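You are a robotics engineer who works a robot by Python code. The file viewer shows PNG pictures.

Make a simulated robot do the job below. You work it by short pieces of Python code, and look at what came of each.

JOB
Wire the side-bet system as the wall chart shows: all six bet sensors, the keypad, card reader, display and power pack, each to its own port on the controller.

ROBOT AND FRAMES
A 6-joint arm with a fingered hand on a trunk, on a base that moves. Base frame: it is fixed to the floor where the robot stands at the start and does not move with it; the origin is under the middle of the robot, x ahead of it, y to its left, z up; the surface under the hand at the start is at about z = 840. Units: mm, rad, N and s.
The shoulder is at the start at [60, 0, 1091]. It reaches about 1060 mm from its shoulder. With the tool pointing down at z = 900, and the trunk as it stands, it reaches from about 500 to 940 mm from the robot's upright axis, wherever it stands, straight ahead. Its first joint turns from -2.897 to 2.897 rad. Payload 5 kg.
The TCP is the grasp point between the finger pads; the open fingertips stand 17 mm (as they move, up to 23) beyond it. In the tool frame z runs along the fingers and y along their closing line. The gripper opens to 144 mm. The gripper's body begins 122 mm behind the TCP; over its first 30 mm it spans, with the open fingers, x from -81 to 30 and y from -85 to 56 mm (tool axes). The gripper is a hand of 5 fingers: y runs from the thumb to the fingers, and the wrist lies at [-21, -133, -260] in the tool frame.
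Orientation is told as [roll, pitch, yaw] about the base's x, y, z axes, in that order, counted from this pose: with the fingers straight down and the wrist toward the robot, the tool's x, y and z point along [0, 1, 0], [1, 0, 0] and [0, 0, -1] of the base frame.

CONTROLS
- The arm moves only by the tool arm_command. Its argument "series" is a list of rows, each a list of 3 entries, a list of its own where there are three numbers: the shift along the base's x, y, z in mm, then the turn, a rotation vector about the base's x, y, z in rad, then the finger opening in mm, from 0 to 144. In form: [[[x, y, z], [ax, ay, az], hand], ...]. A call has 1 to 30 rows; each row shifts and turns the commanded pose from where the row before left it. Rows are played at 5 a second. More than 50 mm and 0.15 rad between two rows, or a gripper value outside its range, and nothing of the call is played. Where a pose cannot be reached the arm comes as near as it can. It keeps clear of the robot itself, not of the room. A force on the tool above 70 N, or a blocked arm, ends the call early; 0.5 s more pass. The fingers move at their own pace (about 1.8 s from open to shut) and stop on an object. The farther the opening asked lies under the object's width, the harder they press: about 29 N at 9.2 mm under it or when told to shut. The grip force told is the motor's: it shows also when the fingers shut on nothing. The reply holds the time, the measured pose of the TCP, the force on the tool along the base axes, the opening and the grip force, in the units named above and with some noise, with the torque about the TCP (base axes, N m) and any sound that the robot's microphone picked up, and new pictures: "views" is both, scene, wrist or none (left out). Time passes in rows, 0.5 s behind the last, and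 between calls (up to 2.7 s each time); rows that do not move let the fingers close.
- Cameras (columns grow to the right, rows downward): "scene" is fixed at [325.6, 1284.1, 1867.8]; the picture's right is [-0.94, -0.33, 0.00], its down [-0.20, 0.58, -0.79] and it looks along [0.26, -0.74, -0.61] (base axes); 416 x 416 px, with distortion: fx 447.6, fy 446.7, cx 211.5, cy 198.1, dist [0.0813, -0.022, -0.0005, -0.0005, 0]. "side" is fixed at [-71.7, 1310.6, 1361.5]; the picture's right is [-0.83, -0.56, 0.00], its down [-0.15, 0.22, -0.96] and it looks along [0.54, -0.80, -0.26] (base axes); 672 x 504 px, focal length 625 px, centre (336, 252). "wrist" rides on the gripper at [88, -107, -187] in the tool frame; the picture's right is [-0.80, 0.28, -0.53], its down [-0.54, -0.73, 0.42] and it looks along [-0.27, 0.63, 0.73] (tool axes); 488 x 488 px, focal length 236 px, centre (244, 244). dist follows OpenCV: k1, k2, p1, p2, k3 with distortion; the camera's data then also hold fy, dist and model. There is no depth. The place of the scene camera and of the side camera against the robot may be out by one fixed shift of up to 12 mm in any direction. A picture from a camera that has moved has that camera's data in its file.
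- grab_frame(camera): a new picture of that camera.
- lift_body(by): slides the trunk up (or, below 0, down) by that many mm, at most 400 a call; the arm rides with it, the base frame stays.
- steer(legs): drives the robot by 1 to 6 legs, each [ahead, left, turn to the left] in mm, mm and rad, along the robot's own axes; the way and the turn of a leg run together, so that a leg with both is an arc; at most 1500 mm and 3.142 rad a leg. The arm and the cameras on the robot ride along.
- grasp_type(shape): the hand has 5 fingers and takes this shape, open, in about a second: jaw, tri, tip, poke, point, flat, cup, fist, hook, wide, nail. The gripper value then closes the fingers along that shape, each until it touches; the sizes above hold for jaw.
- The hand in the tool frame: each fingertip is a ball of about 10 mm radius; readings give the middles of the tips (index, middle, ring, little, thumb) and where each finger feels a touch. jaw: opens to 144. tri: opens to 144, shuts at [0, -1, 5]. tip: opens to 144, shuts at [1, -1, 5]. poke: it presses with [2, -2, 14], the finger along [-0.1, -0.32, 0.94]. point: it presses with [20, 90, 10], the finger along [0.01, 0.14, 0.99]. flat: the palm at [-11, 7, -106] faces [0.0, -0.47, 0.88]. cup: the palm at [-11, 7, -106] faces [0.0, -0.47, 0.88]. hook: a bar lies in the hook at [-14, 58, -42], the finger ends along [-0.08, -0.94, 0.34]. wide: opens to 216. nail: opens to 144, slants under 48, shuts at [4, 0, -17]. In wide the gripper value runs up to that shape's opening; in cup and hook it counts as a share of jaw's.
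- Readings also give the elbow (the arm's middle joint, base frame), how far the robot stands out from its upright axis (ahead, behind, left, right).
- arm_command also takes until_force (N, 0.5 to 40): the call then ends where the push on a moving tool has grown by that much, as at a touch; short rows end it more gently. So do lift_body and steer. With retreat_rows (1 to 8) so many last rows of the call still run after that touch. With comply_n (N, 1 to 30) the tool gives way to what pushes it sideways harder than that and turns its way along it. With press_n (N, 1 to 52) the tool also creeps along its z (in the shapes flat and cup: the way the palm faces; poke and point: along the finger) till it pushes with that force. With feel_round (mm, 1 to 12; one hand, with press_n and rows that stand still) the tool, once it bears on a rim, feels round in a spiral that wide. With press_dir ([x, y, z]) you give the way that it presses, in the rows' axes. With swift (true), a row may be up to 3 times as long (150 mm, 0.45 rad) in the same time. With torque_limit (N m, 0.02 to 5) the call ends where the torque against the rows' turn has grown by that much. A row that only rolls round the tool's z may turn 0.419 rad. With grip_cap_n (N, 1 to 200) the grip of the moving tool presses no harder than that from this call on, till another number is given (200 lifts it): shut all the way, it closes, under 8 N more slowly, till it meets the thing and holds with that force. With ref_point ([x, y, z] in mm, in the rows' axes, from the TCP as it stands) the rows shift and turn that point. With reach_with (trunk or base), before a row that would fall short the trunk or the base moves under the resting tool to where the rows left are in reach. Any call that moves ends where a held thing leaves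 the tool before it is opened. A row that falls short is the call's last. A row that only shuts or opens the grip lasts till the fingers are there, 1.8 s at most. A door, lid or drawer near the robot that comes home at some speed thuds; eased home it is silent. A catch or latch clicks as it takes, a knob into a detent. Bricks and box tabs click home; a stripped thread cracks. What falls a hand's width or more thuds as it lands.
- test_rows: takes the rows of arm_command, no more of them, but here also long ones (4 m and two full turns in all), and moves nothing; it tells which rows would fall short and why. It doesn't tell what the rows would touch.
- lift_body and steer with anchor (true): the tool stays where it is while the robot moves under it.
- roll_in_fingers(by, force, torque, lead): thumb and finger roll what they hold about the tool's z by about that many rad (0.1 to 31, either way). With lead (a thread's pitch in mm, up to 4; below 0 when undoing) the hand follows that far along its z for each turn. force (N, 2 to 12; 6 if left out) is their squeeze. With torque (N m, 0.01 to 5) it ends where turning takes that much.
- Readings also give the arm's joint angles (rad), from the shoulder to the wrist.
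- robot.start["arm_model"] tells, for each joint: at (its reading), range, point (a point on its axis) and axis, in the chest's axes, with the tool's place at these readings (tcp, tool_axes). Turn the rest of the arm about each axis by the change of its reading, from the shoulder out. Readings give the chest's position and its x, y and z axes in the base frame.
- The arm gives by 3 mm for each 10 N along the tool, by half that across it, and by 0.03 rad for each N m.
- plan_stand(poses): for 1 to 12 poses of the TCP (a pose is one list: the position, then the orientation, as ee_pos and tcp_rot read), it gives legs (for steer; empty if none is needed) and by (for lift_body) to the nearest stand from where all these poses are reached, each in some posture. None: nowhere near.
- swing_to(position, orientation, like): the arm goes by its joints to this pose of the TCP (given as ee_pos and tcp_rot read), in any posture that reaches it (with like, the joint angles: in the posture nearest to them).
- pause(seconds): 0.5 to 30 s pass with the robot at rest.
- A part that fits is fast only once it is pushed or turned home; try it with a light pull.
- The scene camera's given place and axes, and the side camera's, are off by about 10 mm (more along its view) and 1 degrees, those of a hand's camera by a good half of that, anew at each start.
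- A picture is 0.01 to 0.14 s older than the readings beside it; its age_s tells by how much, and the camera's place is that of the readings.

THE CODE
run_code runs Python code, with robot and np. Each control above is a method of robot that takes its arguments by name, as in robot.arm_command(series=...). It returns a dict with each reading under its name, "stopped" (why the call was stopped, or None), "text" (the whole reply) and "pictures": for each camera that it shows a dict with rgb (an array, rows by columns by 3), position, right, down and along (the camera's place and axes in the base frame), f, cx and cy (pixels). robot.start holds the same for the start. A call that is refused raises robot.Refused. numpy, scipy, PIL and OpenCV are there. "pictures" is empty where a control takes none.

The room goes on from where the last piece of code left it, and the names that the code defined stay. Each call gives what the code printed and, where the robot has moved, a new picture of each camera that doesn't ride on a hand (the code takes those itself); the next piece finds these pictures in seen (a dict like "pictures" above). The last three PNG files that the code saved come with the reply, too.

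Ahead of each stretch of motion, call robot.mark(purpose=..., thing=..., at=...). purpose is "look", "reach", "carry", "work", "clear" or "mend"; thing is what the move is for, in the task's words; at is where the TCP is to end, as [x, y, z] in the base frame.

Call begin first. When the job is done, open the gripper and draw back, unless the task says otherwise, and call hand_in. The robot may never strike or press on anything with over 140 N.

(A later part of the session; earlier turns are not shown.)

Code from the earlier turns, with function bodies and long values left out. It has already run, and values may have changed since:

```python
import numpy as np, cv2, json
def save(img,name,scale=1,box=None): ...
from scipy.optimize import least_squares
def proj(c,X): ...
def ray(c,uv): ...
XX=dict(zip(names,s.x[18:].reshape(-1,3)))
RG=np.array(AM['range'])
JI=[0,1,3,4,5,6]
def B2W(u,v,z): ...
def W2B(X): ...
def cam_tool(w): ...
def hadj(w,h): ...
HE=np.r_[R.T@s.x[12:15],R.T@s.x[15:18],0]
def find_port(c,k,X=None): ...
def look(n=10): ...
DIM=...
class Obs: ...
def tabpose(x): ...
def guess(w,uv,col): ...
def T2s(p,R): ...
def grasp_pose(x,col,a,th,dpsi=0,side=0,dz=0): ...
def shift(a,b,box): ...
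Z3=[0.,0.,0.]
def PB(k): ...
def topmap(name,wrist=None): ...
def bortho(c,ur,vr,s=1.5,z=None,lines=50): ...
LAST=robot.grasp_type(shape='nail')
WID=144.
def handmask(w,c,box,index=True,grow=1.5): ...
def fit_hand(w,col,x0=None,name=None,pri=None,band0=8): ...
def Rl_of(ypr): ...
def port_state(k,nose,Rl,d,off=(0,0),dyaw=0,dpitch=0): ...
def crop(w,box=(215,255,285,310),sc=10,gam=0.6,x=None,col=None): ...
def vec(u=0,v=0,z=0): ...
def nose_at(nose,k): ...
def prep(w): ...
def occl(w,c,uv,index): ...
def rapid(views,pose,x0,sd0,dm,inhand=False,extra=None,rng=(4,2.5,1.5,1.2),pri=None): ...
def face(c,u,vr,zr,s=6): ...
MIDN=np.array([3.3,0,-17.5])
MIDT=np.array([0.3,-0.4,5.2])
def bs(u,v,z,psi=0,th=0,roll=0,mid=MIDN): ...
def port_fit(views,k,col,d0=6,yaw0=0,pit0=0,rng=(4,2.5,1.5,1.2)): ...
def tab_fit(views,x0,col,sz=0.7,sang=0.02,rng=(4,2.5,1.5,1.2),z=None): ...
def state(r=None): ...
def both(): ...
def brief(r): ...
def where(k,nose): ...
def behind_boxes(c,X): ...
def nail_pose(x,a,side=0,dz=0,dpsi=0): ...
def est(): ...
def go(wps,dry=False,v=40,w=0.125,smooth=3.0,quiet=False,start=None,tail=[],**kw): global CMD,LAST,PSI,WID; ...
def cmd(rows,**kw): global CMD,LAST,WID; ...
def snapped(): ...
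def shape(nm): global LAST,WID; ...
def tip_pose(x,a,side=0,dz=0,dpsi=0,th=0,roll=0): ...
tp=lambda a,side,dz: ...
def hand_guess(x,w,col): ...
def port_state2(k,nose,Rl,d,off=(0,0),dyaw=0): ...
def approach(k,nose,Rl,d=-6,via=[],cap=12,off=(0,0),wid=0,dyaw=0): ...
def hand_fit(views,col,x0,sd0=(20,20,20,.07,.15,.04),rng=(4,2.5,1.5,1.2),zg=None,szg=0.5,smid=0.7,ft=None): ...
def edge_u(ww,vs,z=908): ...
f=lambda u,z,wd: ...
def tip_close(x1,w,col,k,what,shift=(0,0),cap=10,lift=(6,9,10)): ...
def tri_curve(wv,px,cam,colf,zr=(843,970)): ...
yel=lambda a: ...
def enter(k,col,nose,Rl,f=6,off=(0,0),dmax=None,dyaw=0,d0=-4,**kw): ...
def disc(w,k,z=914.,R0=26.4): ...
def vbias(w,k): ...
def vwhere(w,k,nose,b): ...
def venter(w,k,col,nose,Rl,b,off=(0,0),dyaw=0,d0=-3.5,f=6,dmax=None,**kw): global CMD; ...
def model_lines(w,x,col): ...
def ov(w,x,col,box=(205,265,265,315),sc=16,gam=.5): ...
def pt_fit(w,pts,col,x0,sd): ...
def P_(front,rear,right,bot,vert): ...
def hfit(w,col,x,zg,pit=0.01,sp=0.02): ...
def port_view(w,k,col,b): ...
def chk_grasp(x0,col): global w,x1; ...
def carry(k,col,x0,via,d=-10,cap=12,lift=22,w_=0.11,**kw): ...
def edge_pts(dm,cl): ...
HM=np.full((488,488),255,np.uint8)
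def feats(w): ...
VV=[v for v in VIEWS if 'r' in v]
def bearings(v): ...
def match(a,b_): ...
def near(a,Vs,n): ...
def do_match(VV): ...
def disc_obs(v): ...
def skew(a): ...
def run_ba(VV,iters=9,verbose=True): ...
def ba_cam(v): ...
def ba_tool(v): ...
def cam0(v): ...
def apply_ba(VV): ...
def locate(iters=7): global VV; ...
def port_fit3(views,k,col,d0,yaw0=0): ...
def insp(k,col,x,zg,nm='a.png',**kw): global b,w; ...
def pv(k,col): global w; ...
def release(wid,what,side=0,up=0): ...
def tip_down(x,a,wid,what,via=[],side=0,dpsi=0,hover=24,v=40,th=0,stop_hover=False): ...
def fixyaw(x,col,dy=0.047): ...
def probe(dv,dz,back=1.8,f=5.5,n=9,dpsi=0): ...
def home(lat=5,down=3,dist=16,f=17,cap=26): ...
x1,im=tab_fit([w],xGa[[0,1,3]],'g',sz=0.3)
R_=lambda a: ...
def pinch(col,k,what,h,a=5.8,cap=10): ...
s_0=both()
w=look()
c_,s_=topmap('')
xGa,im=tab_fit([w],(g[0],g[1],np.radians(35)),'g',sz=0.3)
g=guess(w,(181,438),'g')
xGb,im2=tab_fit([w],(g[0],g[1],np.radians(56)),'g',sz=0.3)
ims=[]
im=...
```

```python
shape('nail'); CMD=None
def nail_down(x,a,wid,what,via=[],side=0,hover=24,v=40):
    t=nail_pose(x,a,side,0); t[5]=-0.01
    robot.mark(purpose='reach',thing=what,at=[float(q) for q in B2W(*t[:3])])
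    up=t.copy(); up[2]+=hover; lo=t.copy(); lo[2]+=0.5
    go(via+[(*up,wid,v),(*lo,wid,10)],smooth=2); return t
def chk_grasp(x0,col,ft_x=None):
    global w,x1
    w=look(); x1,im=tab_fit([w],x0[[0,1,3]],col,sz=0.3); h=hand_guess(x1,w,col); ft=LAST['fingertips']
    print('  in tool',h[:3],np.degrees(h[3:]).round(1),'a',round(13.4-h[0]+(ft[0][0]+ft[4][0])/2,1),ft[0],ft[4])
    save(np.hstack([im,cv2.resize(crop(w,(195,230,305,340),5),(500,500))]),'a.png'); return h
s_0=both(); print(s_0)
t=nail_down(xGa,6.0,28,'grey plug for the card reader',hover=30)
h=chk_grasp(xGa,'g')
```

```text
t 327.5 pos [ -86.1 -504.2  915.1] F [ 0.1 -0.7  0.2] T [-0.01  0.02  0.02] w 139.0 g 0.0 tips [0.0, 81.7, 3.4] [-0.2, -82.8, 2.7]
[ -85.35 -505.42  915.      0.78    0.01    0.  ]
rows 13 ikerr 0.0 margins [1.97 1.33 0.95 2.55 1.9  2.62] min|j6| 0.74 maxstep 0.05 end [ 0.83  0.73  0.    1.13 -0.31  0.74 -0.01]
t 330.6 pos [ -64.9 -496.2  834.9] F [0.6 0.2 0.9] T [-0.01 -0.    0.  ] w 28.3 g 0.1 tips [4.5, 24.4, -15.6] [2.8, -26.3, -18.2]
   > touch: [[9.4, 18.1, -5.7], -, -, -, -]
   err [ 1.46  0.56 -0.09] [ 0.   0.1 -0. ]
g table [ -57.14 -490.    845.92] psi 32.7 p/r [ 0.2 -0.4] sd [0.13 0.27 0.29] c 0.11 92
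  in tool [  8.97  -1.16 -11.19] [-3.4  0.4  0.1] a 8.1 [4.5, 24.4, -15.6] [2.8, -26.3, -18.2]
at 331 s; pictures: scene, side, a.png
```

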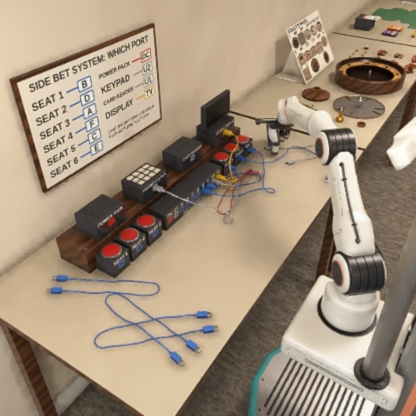

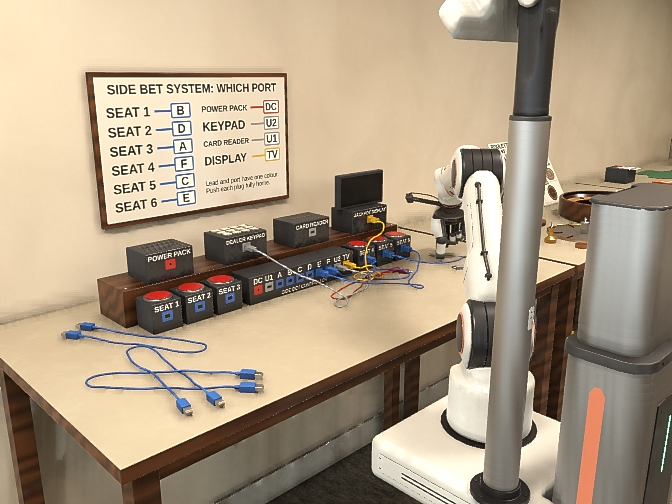

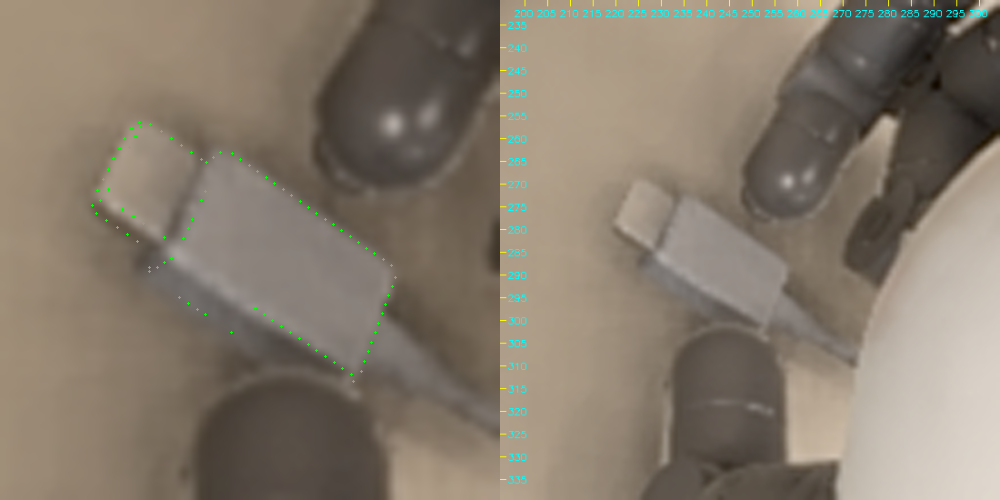

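```python
def npinch(col,k,what,h,xc=10.0,cap=6):
    shift=(float(np.clip(h[0]-xc,-3.5,3.5)),float(np.clip(h[1]+1.2,-2.5,2.5)))
    tp,tR=cam_tool(w); d=tR@np.array([shift[0],shift[1],0.]); d[2]=0
    cmd([[[float(q) for q in d],Z3,WID],[Z3,Z3,WID]]+[[Z3,Z3,0.]],press_n=3,grip_cap_n=cap)
    robot.mark(purpose='carry',thing=what,at=[float(q) for q in B2W(*(PB(k)+[-45,0,-10]))])
    ok=LAST['gripper_width']>DIM[col][1]-8 and LAST['gripper_width']<DIM[col][1]+4
    return np.array([h[0]-shift[0],-1.6,-11.0,0.03,0.02,0.03]),ok
x0,ok=npinch('g','CR','grey plug to the card reader',h); print(x0,ok)
via=[(-110,-450,915,0.5,0,-0.02,0),(-160,-300,975,0.25,0.01,-0.02,0),(-130,-140,968,0.05,0.02,-0.03,0),(-40,-106,952,0,0.02,-0.03,0)]
if ok:
    carry('CR','g',x0,via,d=-11,lift=24,cap=10)
    x,nose,Rl=insp('CR','g',x0,-11.1,pit=0.02); save(w['rgb'],'b.png',2); print('cmd',CMD[:3])
    c_,s_=topmap(''); save(bortho(c_,(-380,0),(-720,-100),s=1.8),'c.png')
```

```text
t 331.7 pos [ -66.1 -495.6  833.4] F [ 0.3 -1.4  2. ] T [-0.03 -0.02 -0.02] w 18.3 g 0.1 tips [4.4, 17.6, -15.9] [2.9, -20.2, -18.2]
   > mean force: [0.66, -0.74, 3.15]
   > touch: [[8.3, 12.3, -6.7], -, -, -, -]
[ 10.    -1.6  -11.     0.03   0.02   0.03] True
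rows 22 ikerr 0.0 margins [2.04 1.34 0.79 1.66 1.16 1.83] min|j6| 0.74 maxstep 0.13 end [ 0.09  0.53  0.    1.17 -1.2   1.7   1.1 ]
t 336.6 pos [  26.6 -104.6  947.3] F [ 1.   0.5 -0.3] T [0.01 0.01 0.03] w 11.5 g 9.7 tips [4.2, 15.2, -16.3] [2.5, -18.3, -17.5]
   > touch: [[4.9, 8.2, -15.9], -, -, -, [3.0, -9.1, -16.3]]
   err [-0.79  1.24 -1.42] [ 0.  -0.3  0.2]
   located [  27.55 -103.55  948.46] corr [0.19 0.34 0.68] sd [0.43 0.47 0.46]
inhand [ 11.98  -1.24 -11.04] ypr [-0.1  1.1  1.8] sd [0.9 1.1 1.5] nose [ 35.38  -1.22 -10.59] c 0.21 78
   nose [-9.46  1.33 -0.82] plug ypr [-1.8  0.3  0.3] hand [-1.7  0.8 -1.5]
cmd [  28.04 -106.05  949.16]
at 337 s; pictures: scene, side, a.png, b.png, c.png
```

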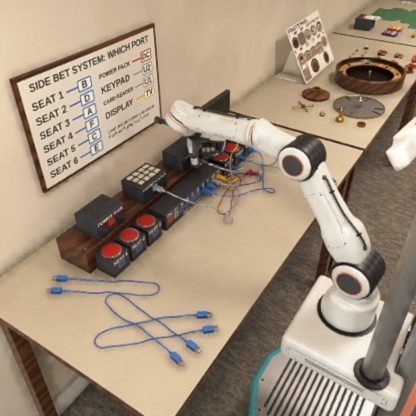

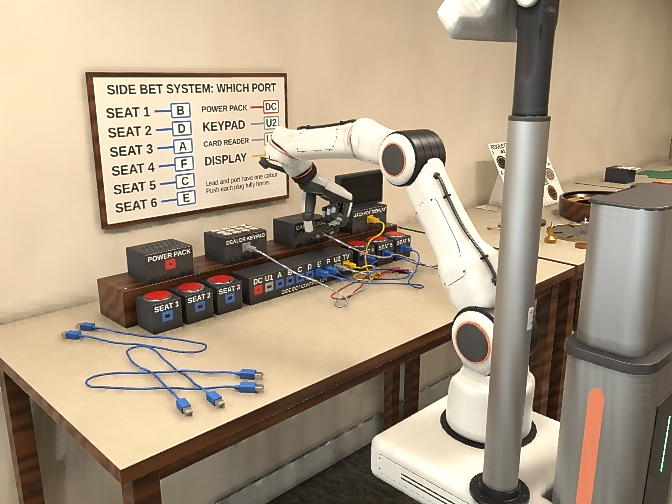

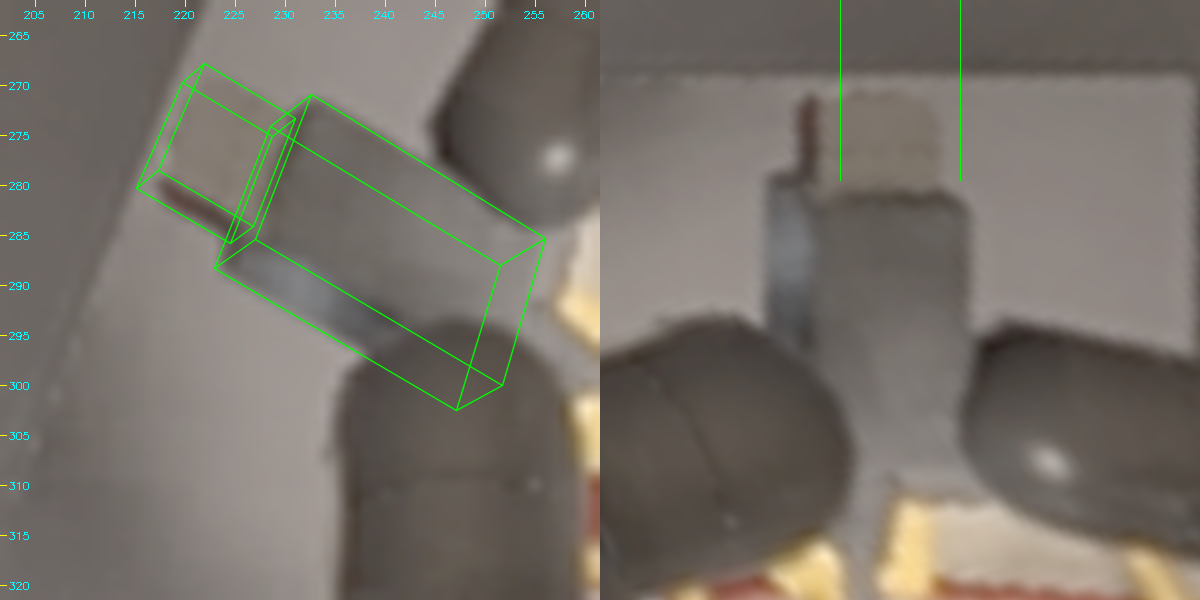

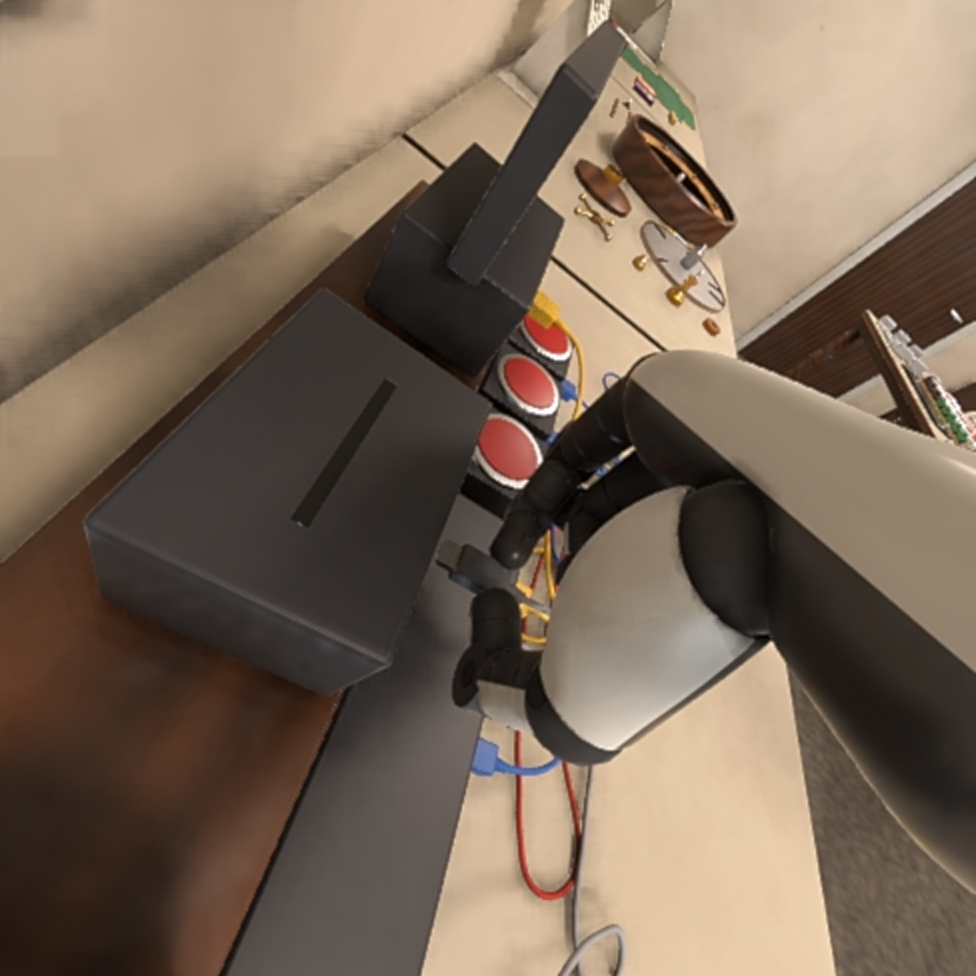

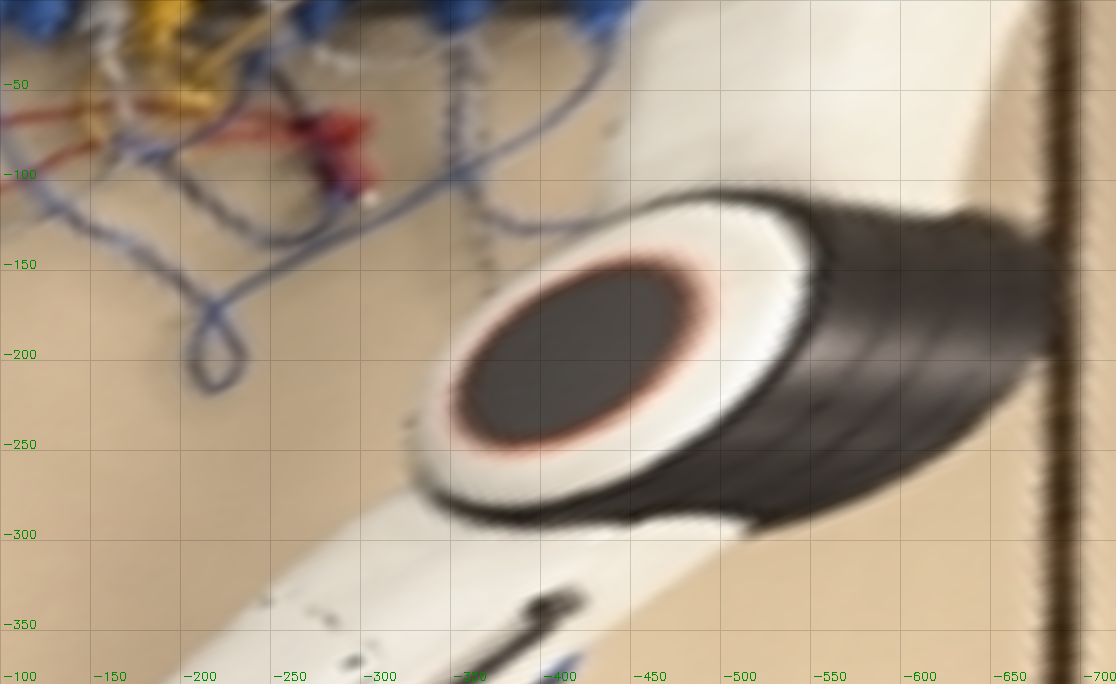

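```python
xf,nose,Rl=fixyaw(x,'g',0.02)
venter(w,'CR','g',nose,Rl,(0,0),off=(0.0,0.2),dyaw=0,d0=-4.5,f=6,grip_cap_n=14)
x,nose,Rl=insp('CR','g',x,-11.1,pit=0.02)
```

```text
t 338.8 pos [  37.7 -106.1  949. ] F [-3.8  0.4  0.3] T [-0.05 -0.02 -0.02] w 10.5 g 13.8 tips [4.2, 15.2, -16.3] [2.5, -18.3, -17.5]
   > touch: [[3.4, 8.0, -14.0], -, -, -, [1.6, -8.9, -15.7]]
   > stopped in row 9: the force on the tool changed by as much as was asked; the commanded pose now lies on the row's line, as far along as the tool got
   located [  38.26 -107.21  949.13] corr [ 0.66 -1.34  0.17] sd [0.44 0.5  0.48]
inhand [ 11.46  -1.05 -11.01] ypr [-2.2  0.9  2.6] sd [1.6 1.1 1.6] nose [ 34.84  -0.15 -10.65] c 0.23 38
   nose [ 0.64 -3.03  0.14] plug ypr [-3.4 -0.3  0.7] hand [-1.3  1.1 -1.9]
at 339 s; pictures: scene, side, a.png
```

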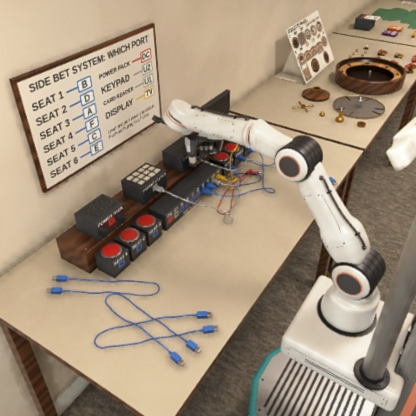

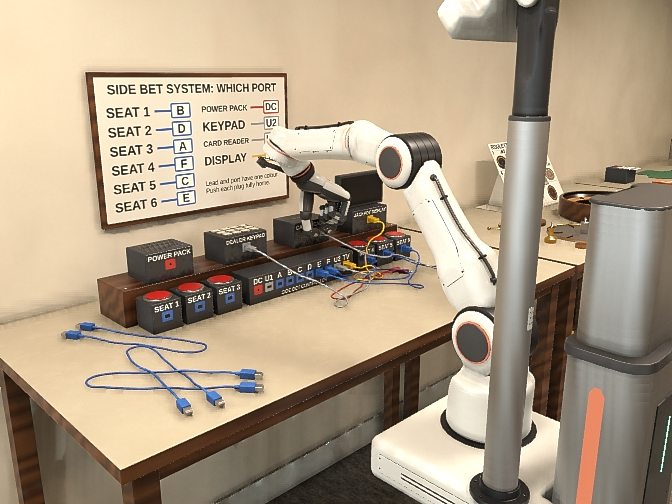

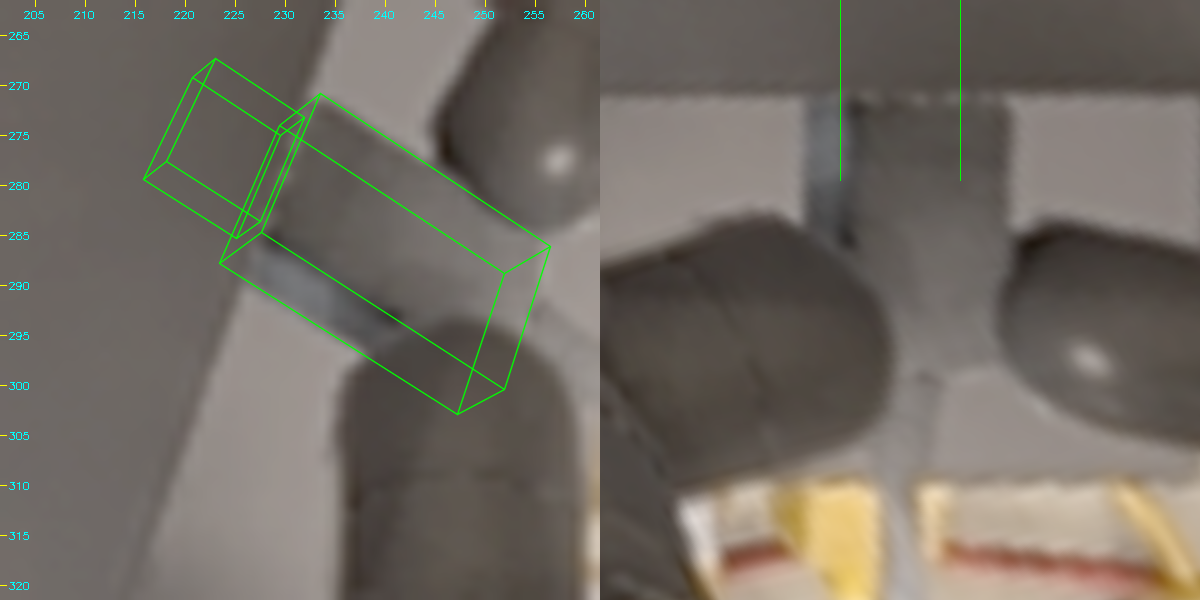

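```python
def remeasure(k,vs=None,verbose=True):
    A=np.zeros((3,3)); bb=np.zeros(3); n=0; rays=[]
    for v in (VV if vs is None else vs):
        c=hadj(v,HE)
        if np.linalg.norm(c['position']-XX[k])>520: continue
        q=proj(c,XX[k][None])[0]
        if not((q>5).all() and (q<482).all()) or not HM[int(q[1]),int(q[0])]: continue
        r=find_port(c,k)
        if r is None or r[2]>0.2: continue
        d=ray(c,r[0]); d=d/np.linalg.norm(d); L=np.linalg.norm(c['position']-XX[k]); rays.append((c['position'],d,L,v['r']['time'],r[1][:2]))
    if len(rays)<3: print(k,'few',len(rays)); return
    f=lambda X: np.concatenate([np.cross(X-p,d)/L*236/0.3 for p,d,L,_,_ in rays]+[(X-XX[k])/3])
    so=least_squares(f,XX[k],loss='cauchy'); sd=np.sqrt(np.diag(np.linalg.inv(so.jac.T@so.jac)))
    print(k,len(rays),'delta',W2B(so.x)-PB(k),'sd',sd)
    return so.x
for k in ('CR','PP','U1','DC','A','B','C','D','S3','S2','S1'): remeasure(k)
ims=[]
for v in (VV[-2],VV[-1],VV[74],VV[57]):
    c=dict(hadj(v,HE)); c['rgb']=(255*(v['rgb']/255.)**.5).astype(np.uint8); ims.append(bortho(c,(55,115),(-175,-35),s=5,z=992,lines=10))
save(np.vstack([np.hstack(ims[:2]),np.hstack(ims[2:])]),'a.png')
```

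```text
CR 20 delta [0.17 0.27 0.23] sd [0.08 0.17 0.19]
PP 6 delta [0.14 0.33 0.31] sd [2.47 0.91 0.56]
U1 5 delta [ 0.2  -0.15  0.61] sd [0.41 0.29 0.58]
DC 9 delta [0.23 0.23 0.49] sd [0.39 0.24 0.42]
A few 1
B 5 delta [-0.14  0.52  1.44] sd [0.24 0.33 0.78]
C 6 delta [0.04 0.43 0.73] sd [0.2  0.24 0.51]
D 6 delta [0.06 0.36 0.9 ] sd [0.2  0.31 0.56]
S3 16 delta [0.4  0.57 0.22] sd [0.53 0.21 0.33]
S2 15 delta [0.03 0.12 0.5 ] sd [1.34 0.66 0.68]
S1 6 delta [0.13 0.27 0.39] sd [2.13 1.32 1.  ]
at 339 s; pictures: a.png
```

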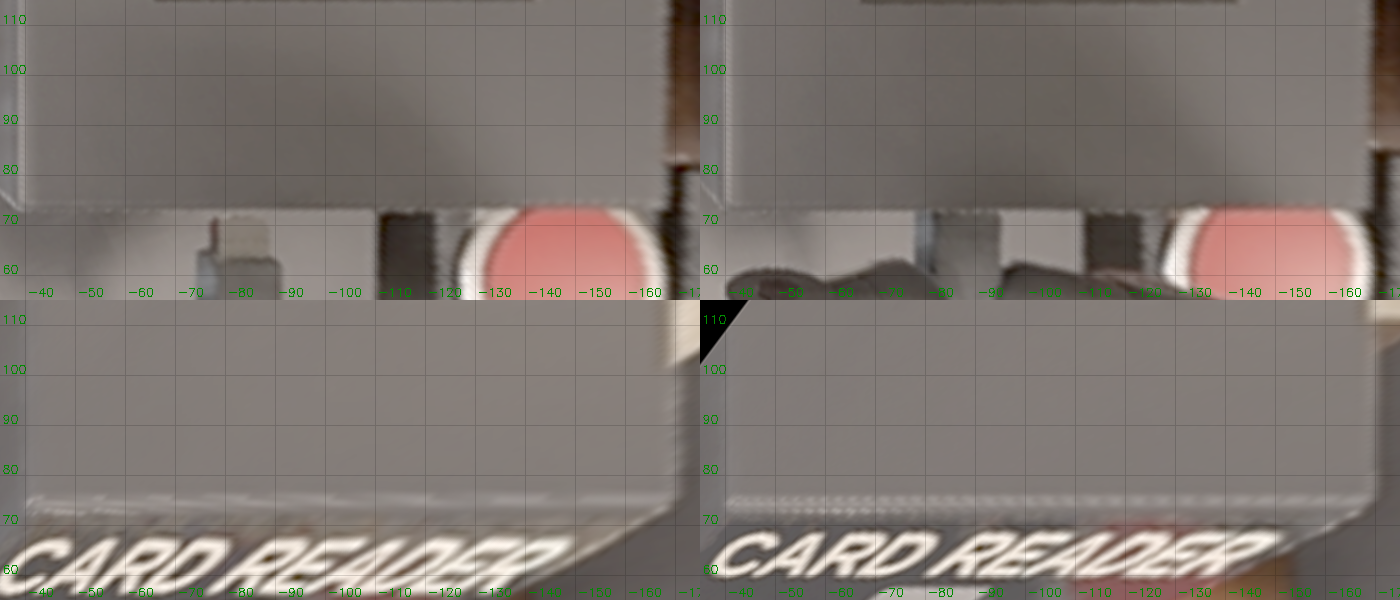

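```python
probe(1.6,0.1,back=2.0,f=7,n=8)
x,nose,Rl=insp('CR','g',x,-11.1,pit=0.02)
```

```text
t 340.9 pos [  42.2 -103.5  949.3] F [-3.7 -0.1  0.7] T [ 0.03 -0.03  0.04] w 10.4 g 14.4 tips [4.2, 15.2, -16.3] [2.5, -18.3, -17.5]
   > touch: [[3.1, 8.3, -14.1], -, -, -, [1.8, -8.8, -15.4]]
   > stopped in row 8: the force on the tool changed by as much as was asked; the commanded pose now lies on the row's line, as far along as the tool got
   located [  42.98 -104.71  949.58] corr [-0.49  0.69 -0.87] sd [0.35 0.4  0.36]
inhand [ 11.32  -0.89 -10.91] ypr [-2.9  1.1  3.3] sd [2.2 1.1 1.6] nose [ 34.68   0.27 -10.46] c 0.14 27
   nose [ 5.19 -0.93  0.39] plug ypr [-4.1 -0.1  1.5] hand [-1.2  1.1 -1.9]
at 341 s; pictures: scene, side, a.png
```

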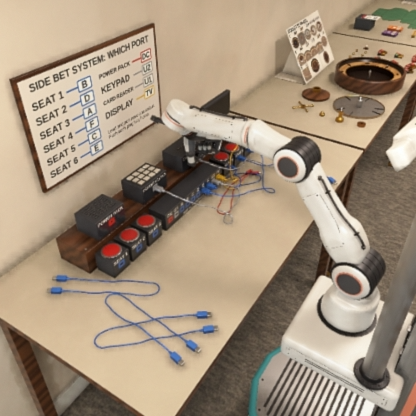

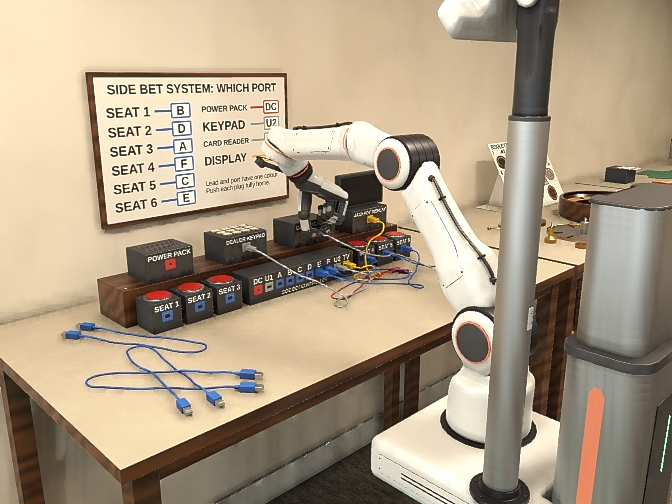

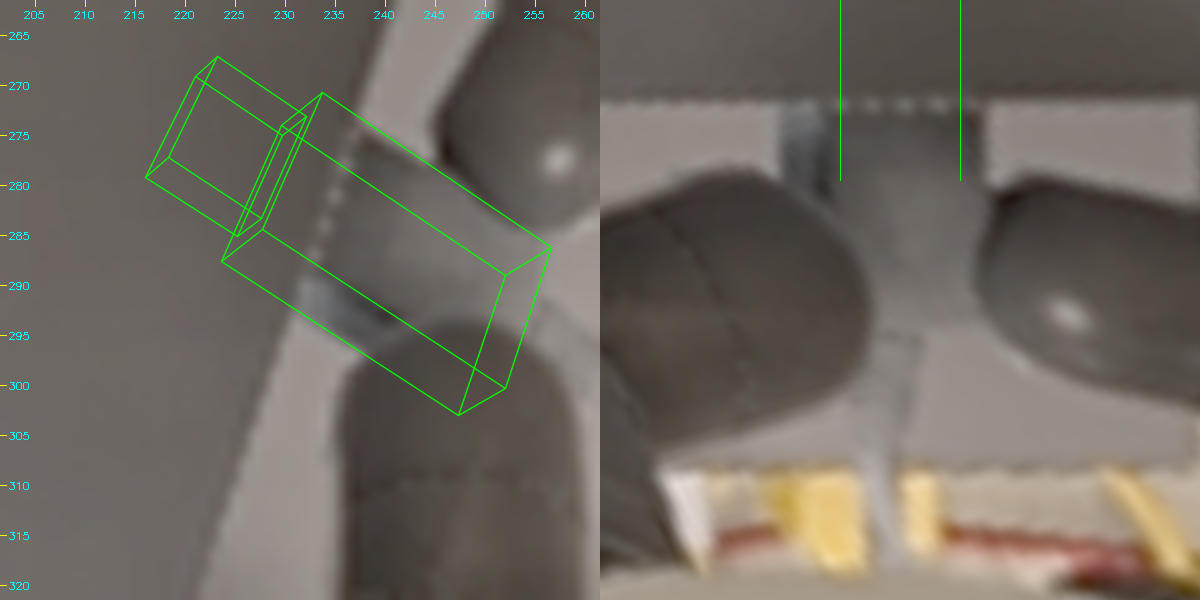

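```python
s_=both(); print(s_)
robot.mark(purpose='work',thing='push the plug home in the card reader',at=[float(q) for q in B2W(s_[0]+5,s_[1],s_[2])])
print(home(lat=0.8,down=1.2,dist=13,f=15,cap=22)); print(LAST['text'][:600])
pv('CR','g')
```

```text
[  43.06 -105.02  950.07   -0.02    0.02   -0.04]
t 343.6 pos [  50.1 -103.3  949.2] F [-4.9 -1.5  1.8] T [ 0.01 -0.13 -0.02] w 10.4 g 21.6 tips [4.2, 15.2, -16.3] [0.9, -17.1, -17.4]
   > touch: [[0.7, 7.3, -12.5], -, -, -, [-1.3, -9.1, -13.2]]
   > heard: snap
   > stopped in row 10: the force on the tool changed by as much as was asked; the commanded pose now lies on the row's line, as far along as the tool got
True
time: 343.6
ee_pos: [866.0, -13.7, 949.2]
tcp_rot: [0.023, -0.035, -1.804]
wrist_force: [-5.1, -0.4, 1.8]
torque: [-0.02, -0.13, -0.02]
gripper_width: 10.4
grip_force: 21.6
shape: nail
fingertips: [[4.2, 15.2, -16.3], [-11.6, -3.2, -82.9], [-35.6, -5.6, -93.1], [-52.3, -7.5, -100.0], [0.9, -17.1, -17.4]]
touch: [[0.7, 7.3, -12.5], -, -, -, [-1.3, -9.1, -13.2]]
joint angles: [0.082, 0.592, 0.0, 1.072, -1.216, 1.733, 1.063]
elbow: [476.8, 249.6, 1204.0]
joints allow a turn about the tool's z of: [0.524, -2.793]
trunk travel left (down, up): [-341.0, 249.0]
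robot x, y, heading: [195.2, 327.7, -0.
   located [  49.76 -104.65  948.87] corr [0.21 0.59 0.24] sd [0.36 0.37 0.34]
at 344 s; pictures: scene, side, a.png
```

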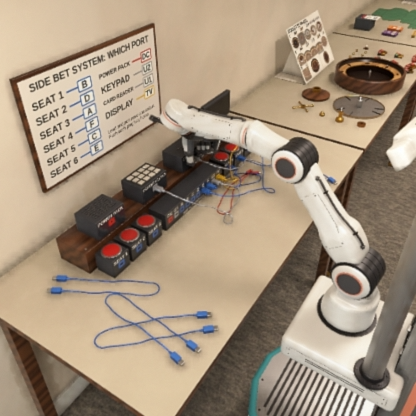

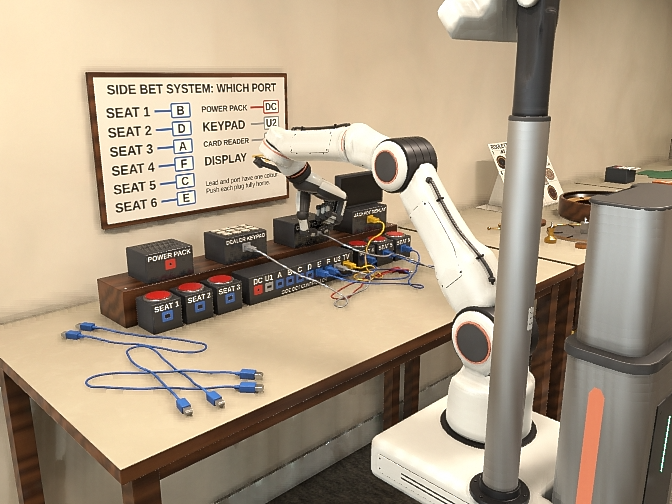

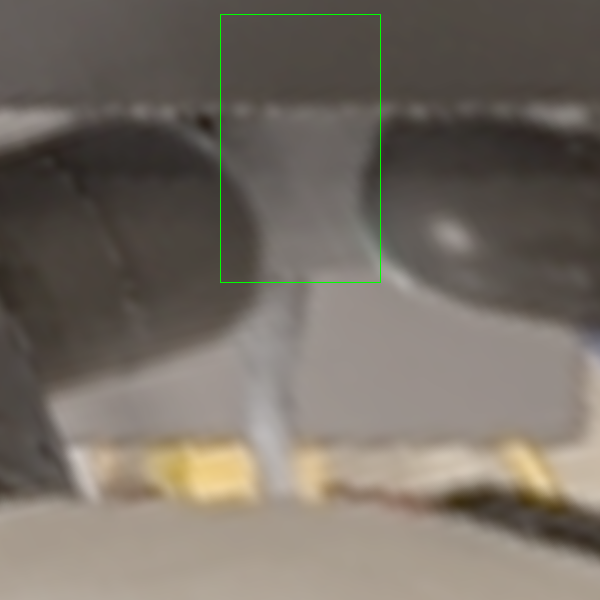

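```python
c,s_c=topmap('')
a=bortho(c,(-450,50),(-650,250),s=1.3); b_=bortho(s_c,(-450,50),(-650,250),s=1.3)
save(a,'a.png'); save(b_,'b.png')
save(bortho(hadj(w,HE)|{'rgb':w['rgb']},(-450,50),(-650,250),s=1.3),'c.png')
print(MIDN,MIDT)
```

```text
[  3.3   0.  -17.5] [ 0.3 -0.4  5.2]
at 344 s; pictures: a.png, b.png, c.png
```

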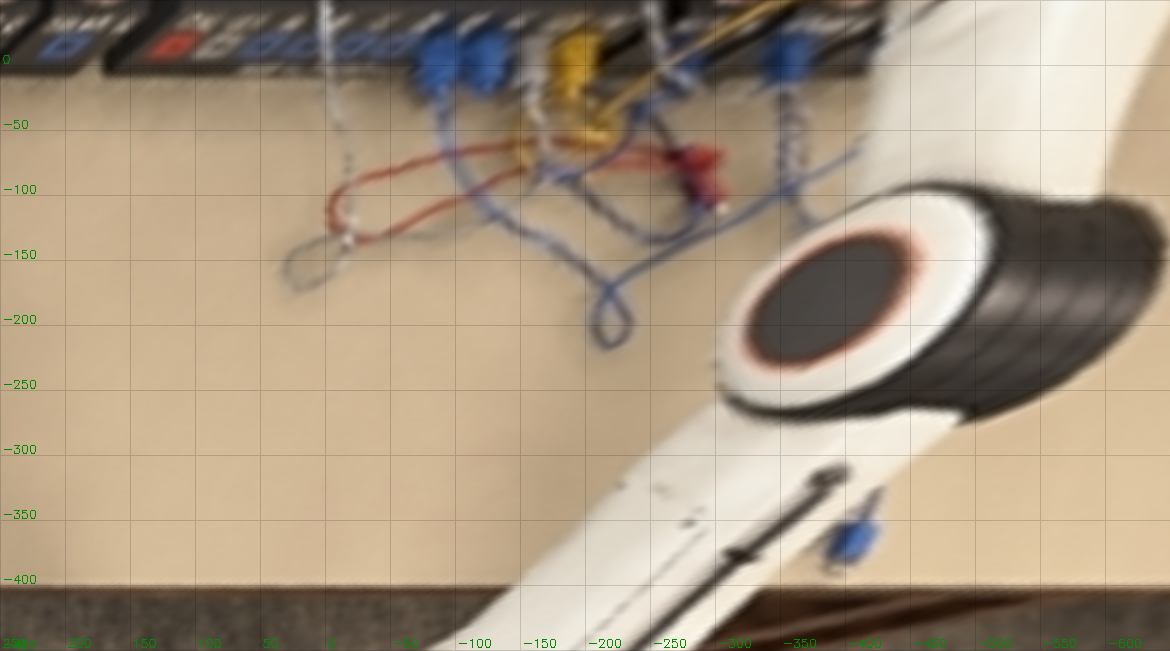

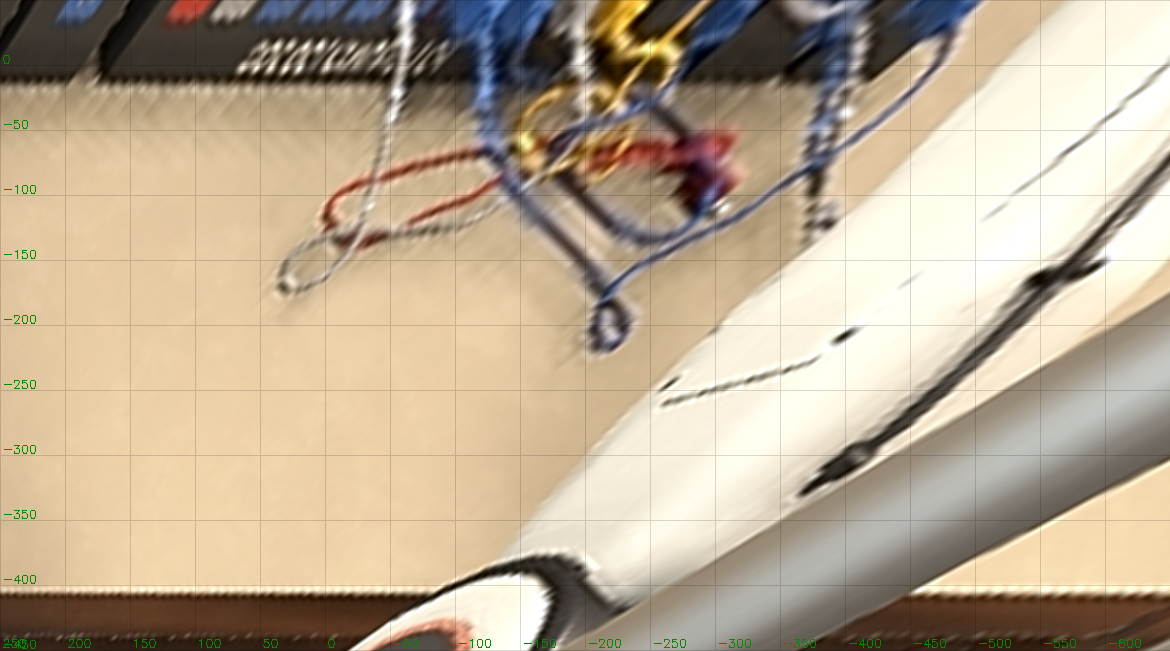

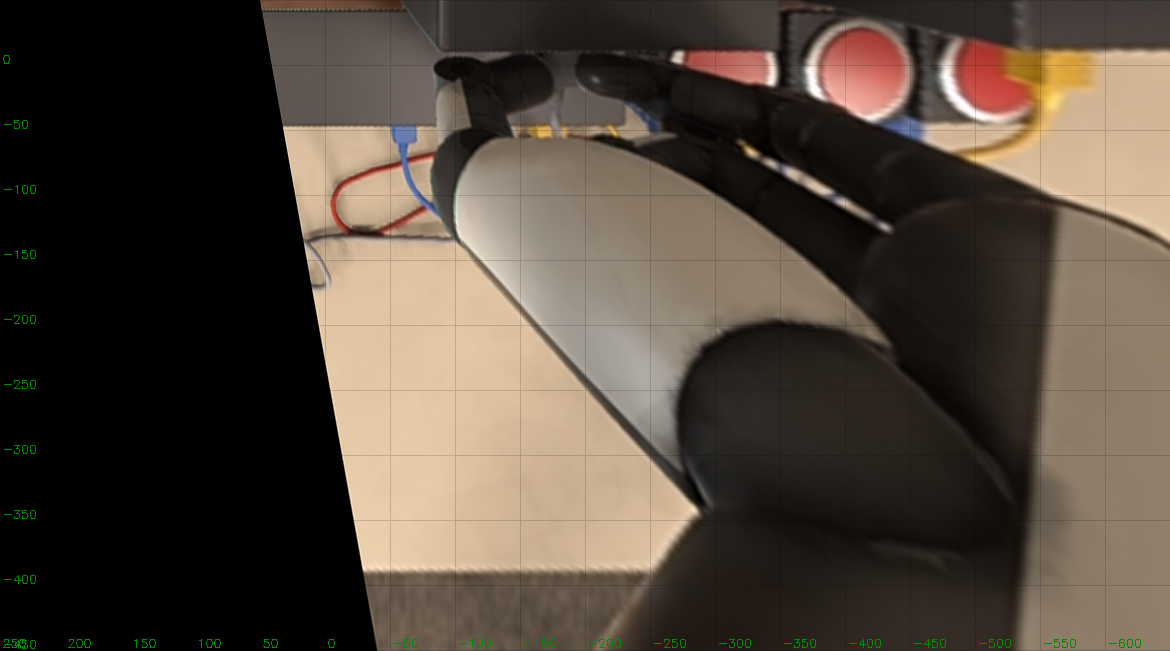

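```python
release(32,'card reader plug')
s_=both()
robot.mark(purpose='reach',thing='free plug of the card reader lead',at=[float(q) for q in B2W(-185,-420,930)])
go([(s_[0]-4,s_[1],s_[2]+32,0,0,0,32,12),(-20,-135,1000,0.1,0,0,32,35),(-150,-370,985,0.65,0,0,30,45),(-190,-425,935,0.9,0,0,30,35)])
w=look(); locate(); save(w['rgb'],'a.png',2)
save(bortho(hadj(w,HE)|{'rgb':w['rgb']},(-450,50),(-650,-50),s=1.8),'b.png')
```

```text
t 345.5 pos [  48.  -102.6  947.4] F [ 0.7  0.2 -0.8] T [ 0.02 -0.02 -0.03] w 32.4 g 0.1 tips [2.8, 26.5, -15.7] [3.8, -27.2, -17.7]
rows 17 ikerr 0.0 margins [1.89 1.47 1.   1.65 1.09 1.95] min|j6| 0.83 maxstep 0.25 end [ 0.97  0.29  0.    1.53  0.06  0.83 -0.67]
t 350.0 pos [-189.7 -423.6  935.2] F [ 0.3  0.3 -0.2] T [-0.02  0.01 -0.01] w 30.9 g 0.1 tips [2.8, 26.5, -15.7] [3.3, -26.2, -17.4]
   err [1.51 0.43 0.28] [-0.1  0.1  0.1]
   located [-187.93 -424.18  935.17] corr [-0.13  0.29  0.21] sd [0.33 0.22 0.33]
at 350 s; pictures: scene, side, a.png, b.png
```

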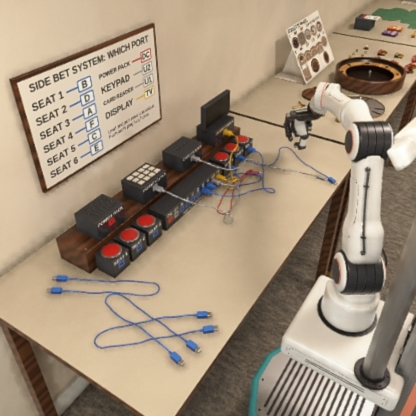

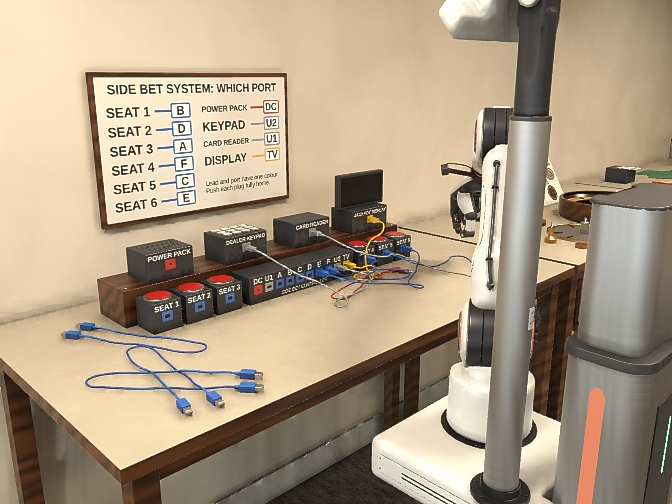

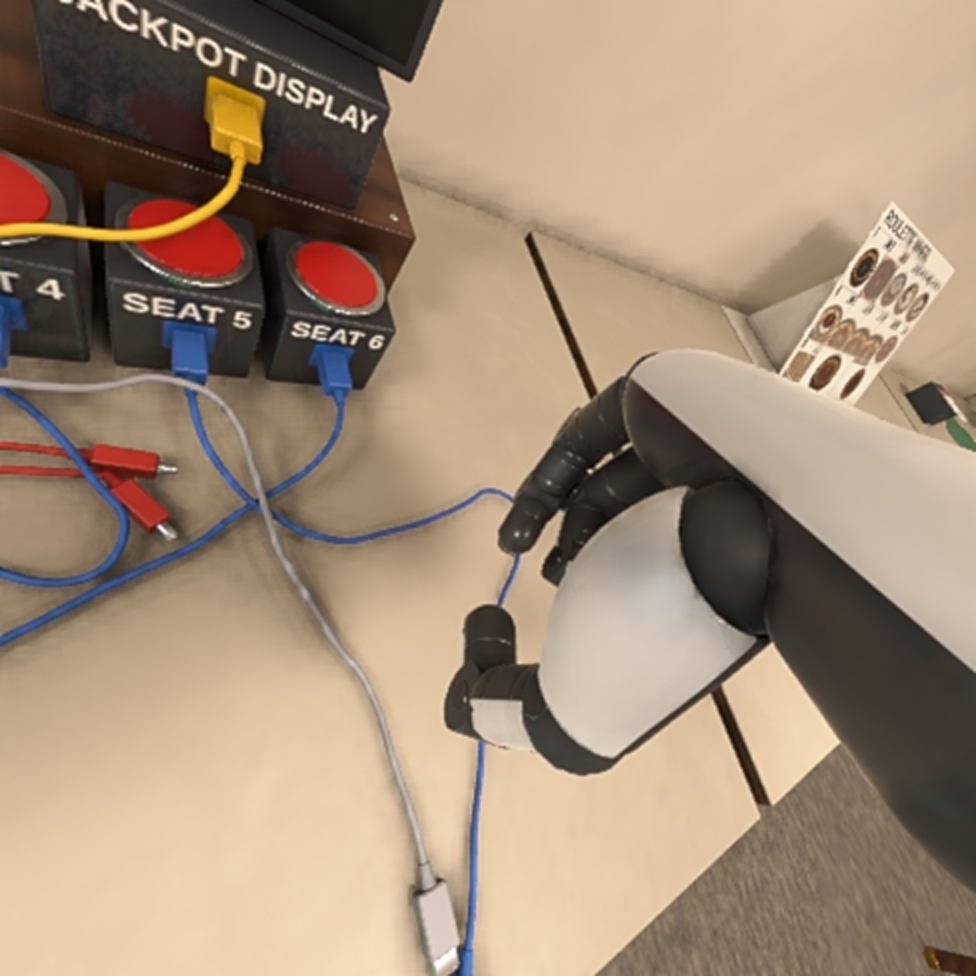

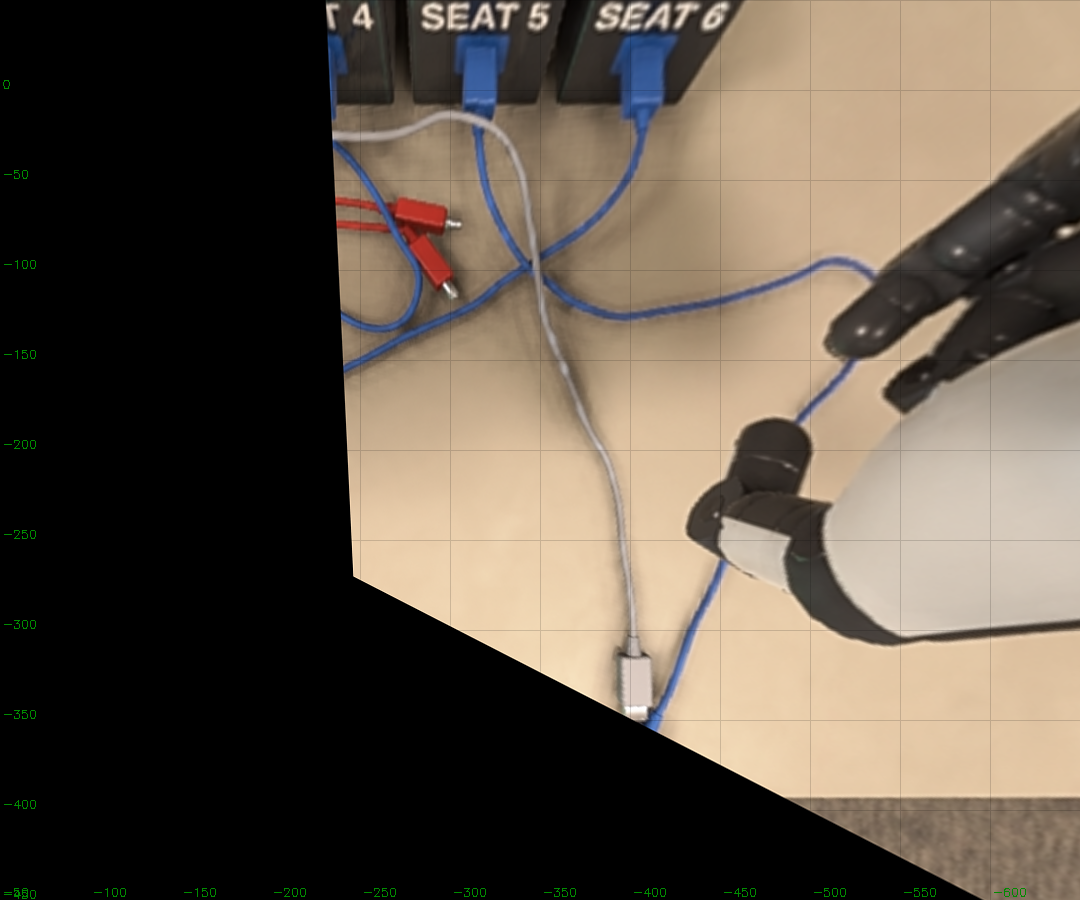

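```python
print(RG, JI)
c,s_c=topmap('')
xg,im=tab_fit([w],(-328,-403,np.radians(182)),'g',sz=0.3)
xb,im2=tab_fit([c],(-366,-403,np.radians(155)),'b',sz=0.3,rng=(2,1.5,1.2))
save(np.hstack([im,im2]) if im.shape[0]==im2.shape[0] else im,'a.png')
save(np.hstack([bortho(c,(-430,-230),(-520,-320),s=3.5),bortho(hadj(w,HE)|{'rgb':w['rgb']},(-430,-230),(-520,-320),s=3.5)]),'b.png')
print(LAST['text'])
```

```text
[[-2.86  2.86]
 [-1.47  2.06]
 [ 0.    0.  ]
 [ 0.03  2.57]
 [-2.86  2.86]
 [-2.86  2.86]
 [-3.    3.  ]] [0, 1, 3, 4, 5, 6]
g table [-326.89 -401.62  846.  ] psi 182.4 p/r [-0.4  0. ] sd [0.19 0.16 0.3 ] c 0.23 99
b table [-368.32 -399.87  848.  ] psi 149.7 p/r [ 0.5 -0. ] sd [0.56 0.72 0.3 ] c 0.11 122
time: 350.0
ee_pos: [564.3, -276.5, 935.2]
tcp_rot: [0.003, 0.001, -0.885]
wrist_force: [0.4, 0.2, -0.2]
torque: [-0.02, 0.01, -0.01]
gripper_width: 30.9
grip_force: 0.1
shape: nail
fingertips: [[2.8, 26.5, -15.7], [-13.1, -5.7, -66.8], [-34.8, -9.7, -77.8], [-51.9, -11.7, -88.6], [3.3, -26.2, -17.4]]
joint angles: [0.967, 0.288, 0.0, 1.532, 0.054, 0.833, -0.663]
elbow: [308.5, 191.0, 1259.5]
joints allow a turn about the tool's z of: [2.094, -1.396]
trunk travel left (down, up): [-341.0, 249.0]
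robot x, y, heading: [195.0, 327.8, -0.214]
stands out: [563.0, 319.0, 319.0, 605.0]
chest position: [198.3, 328.8, 930.6]
chest axes: [[0.9774, -0.2116, -0.0006], [0.2116, 0.9774, 0.0009], [0.0004, -0.001, 1.0]]
at 350 s; pictures: a.png, b.png
```

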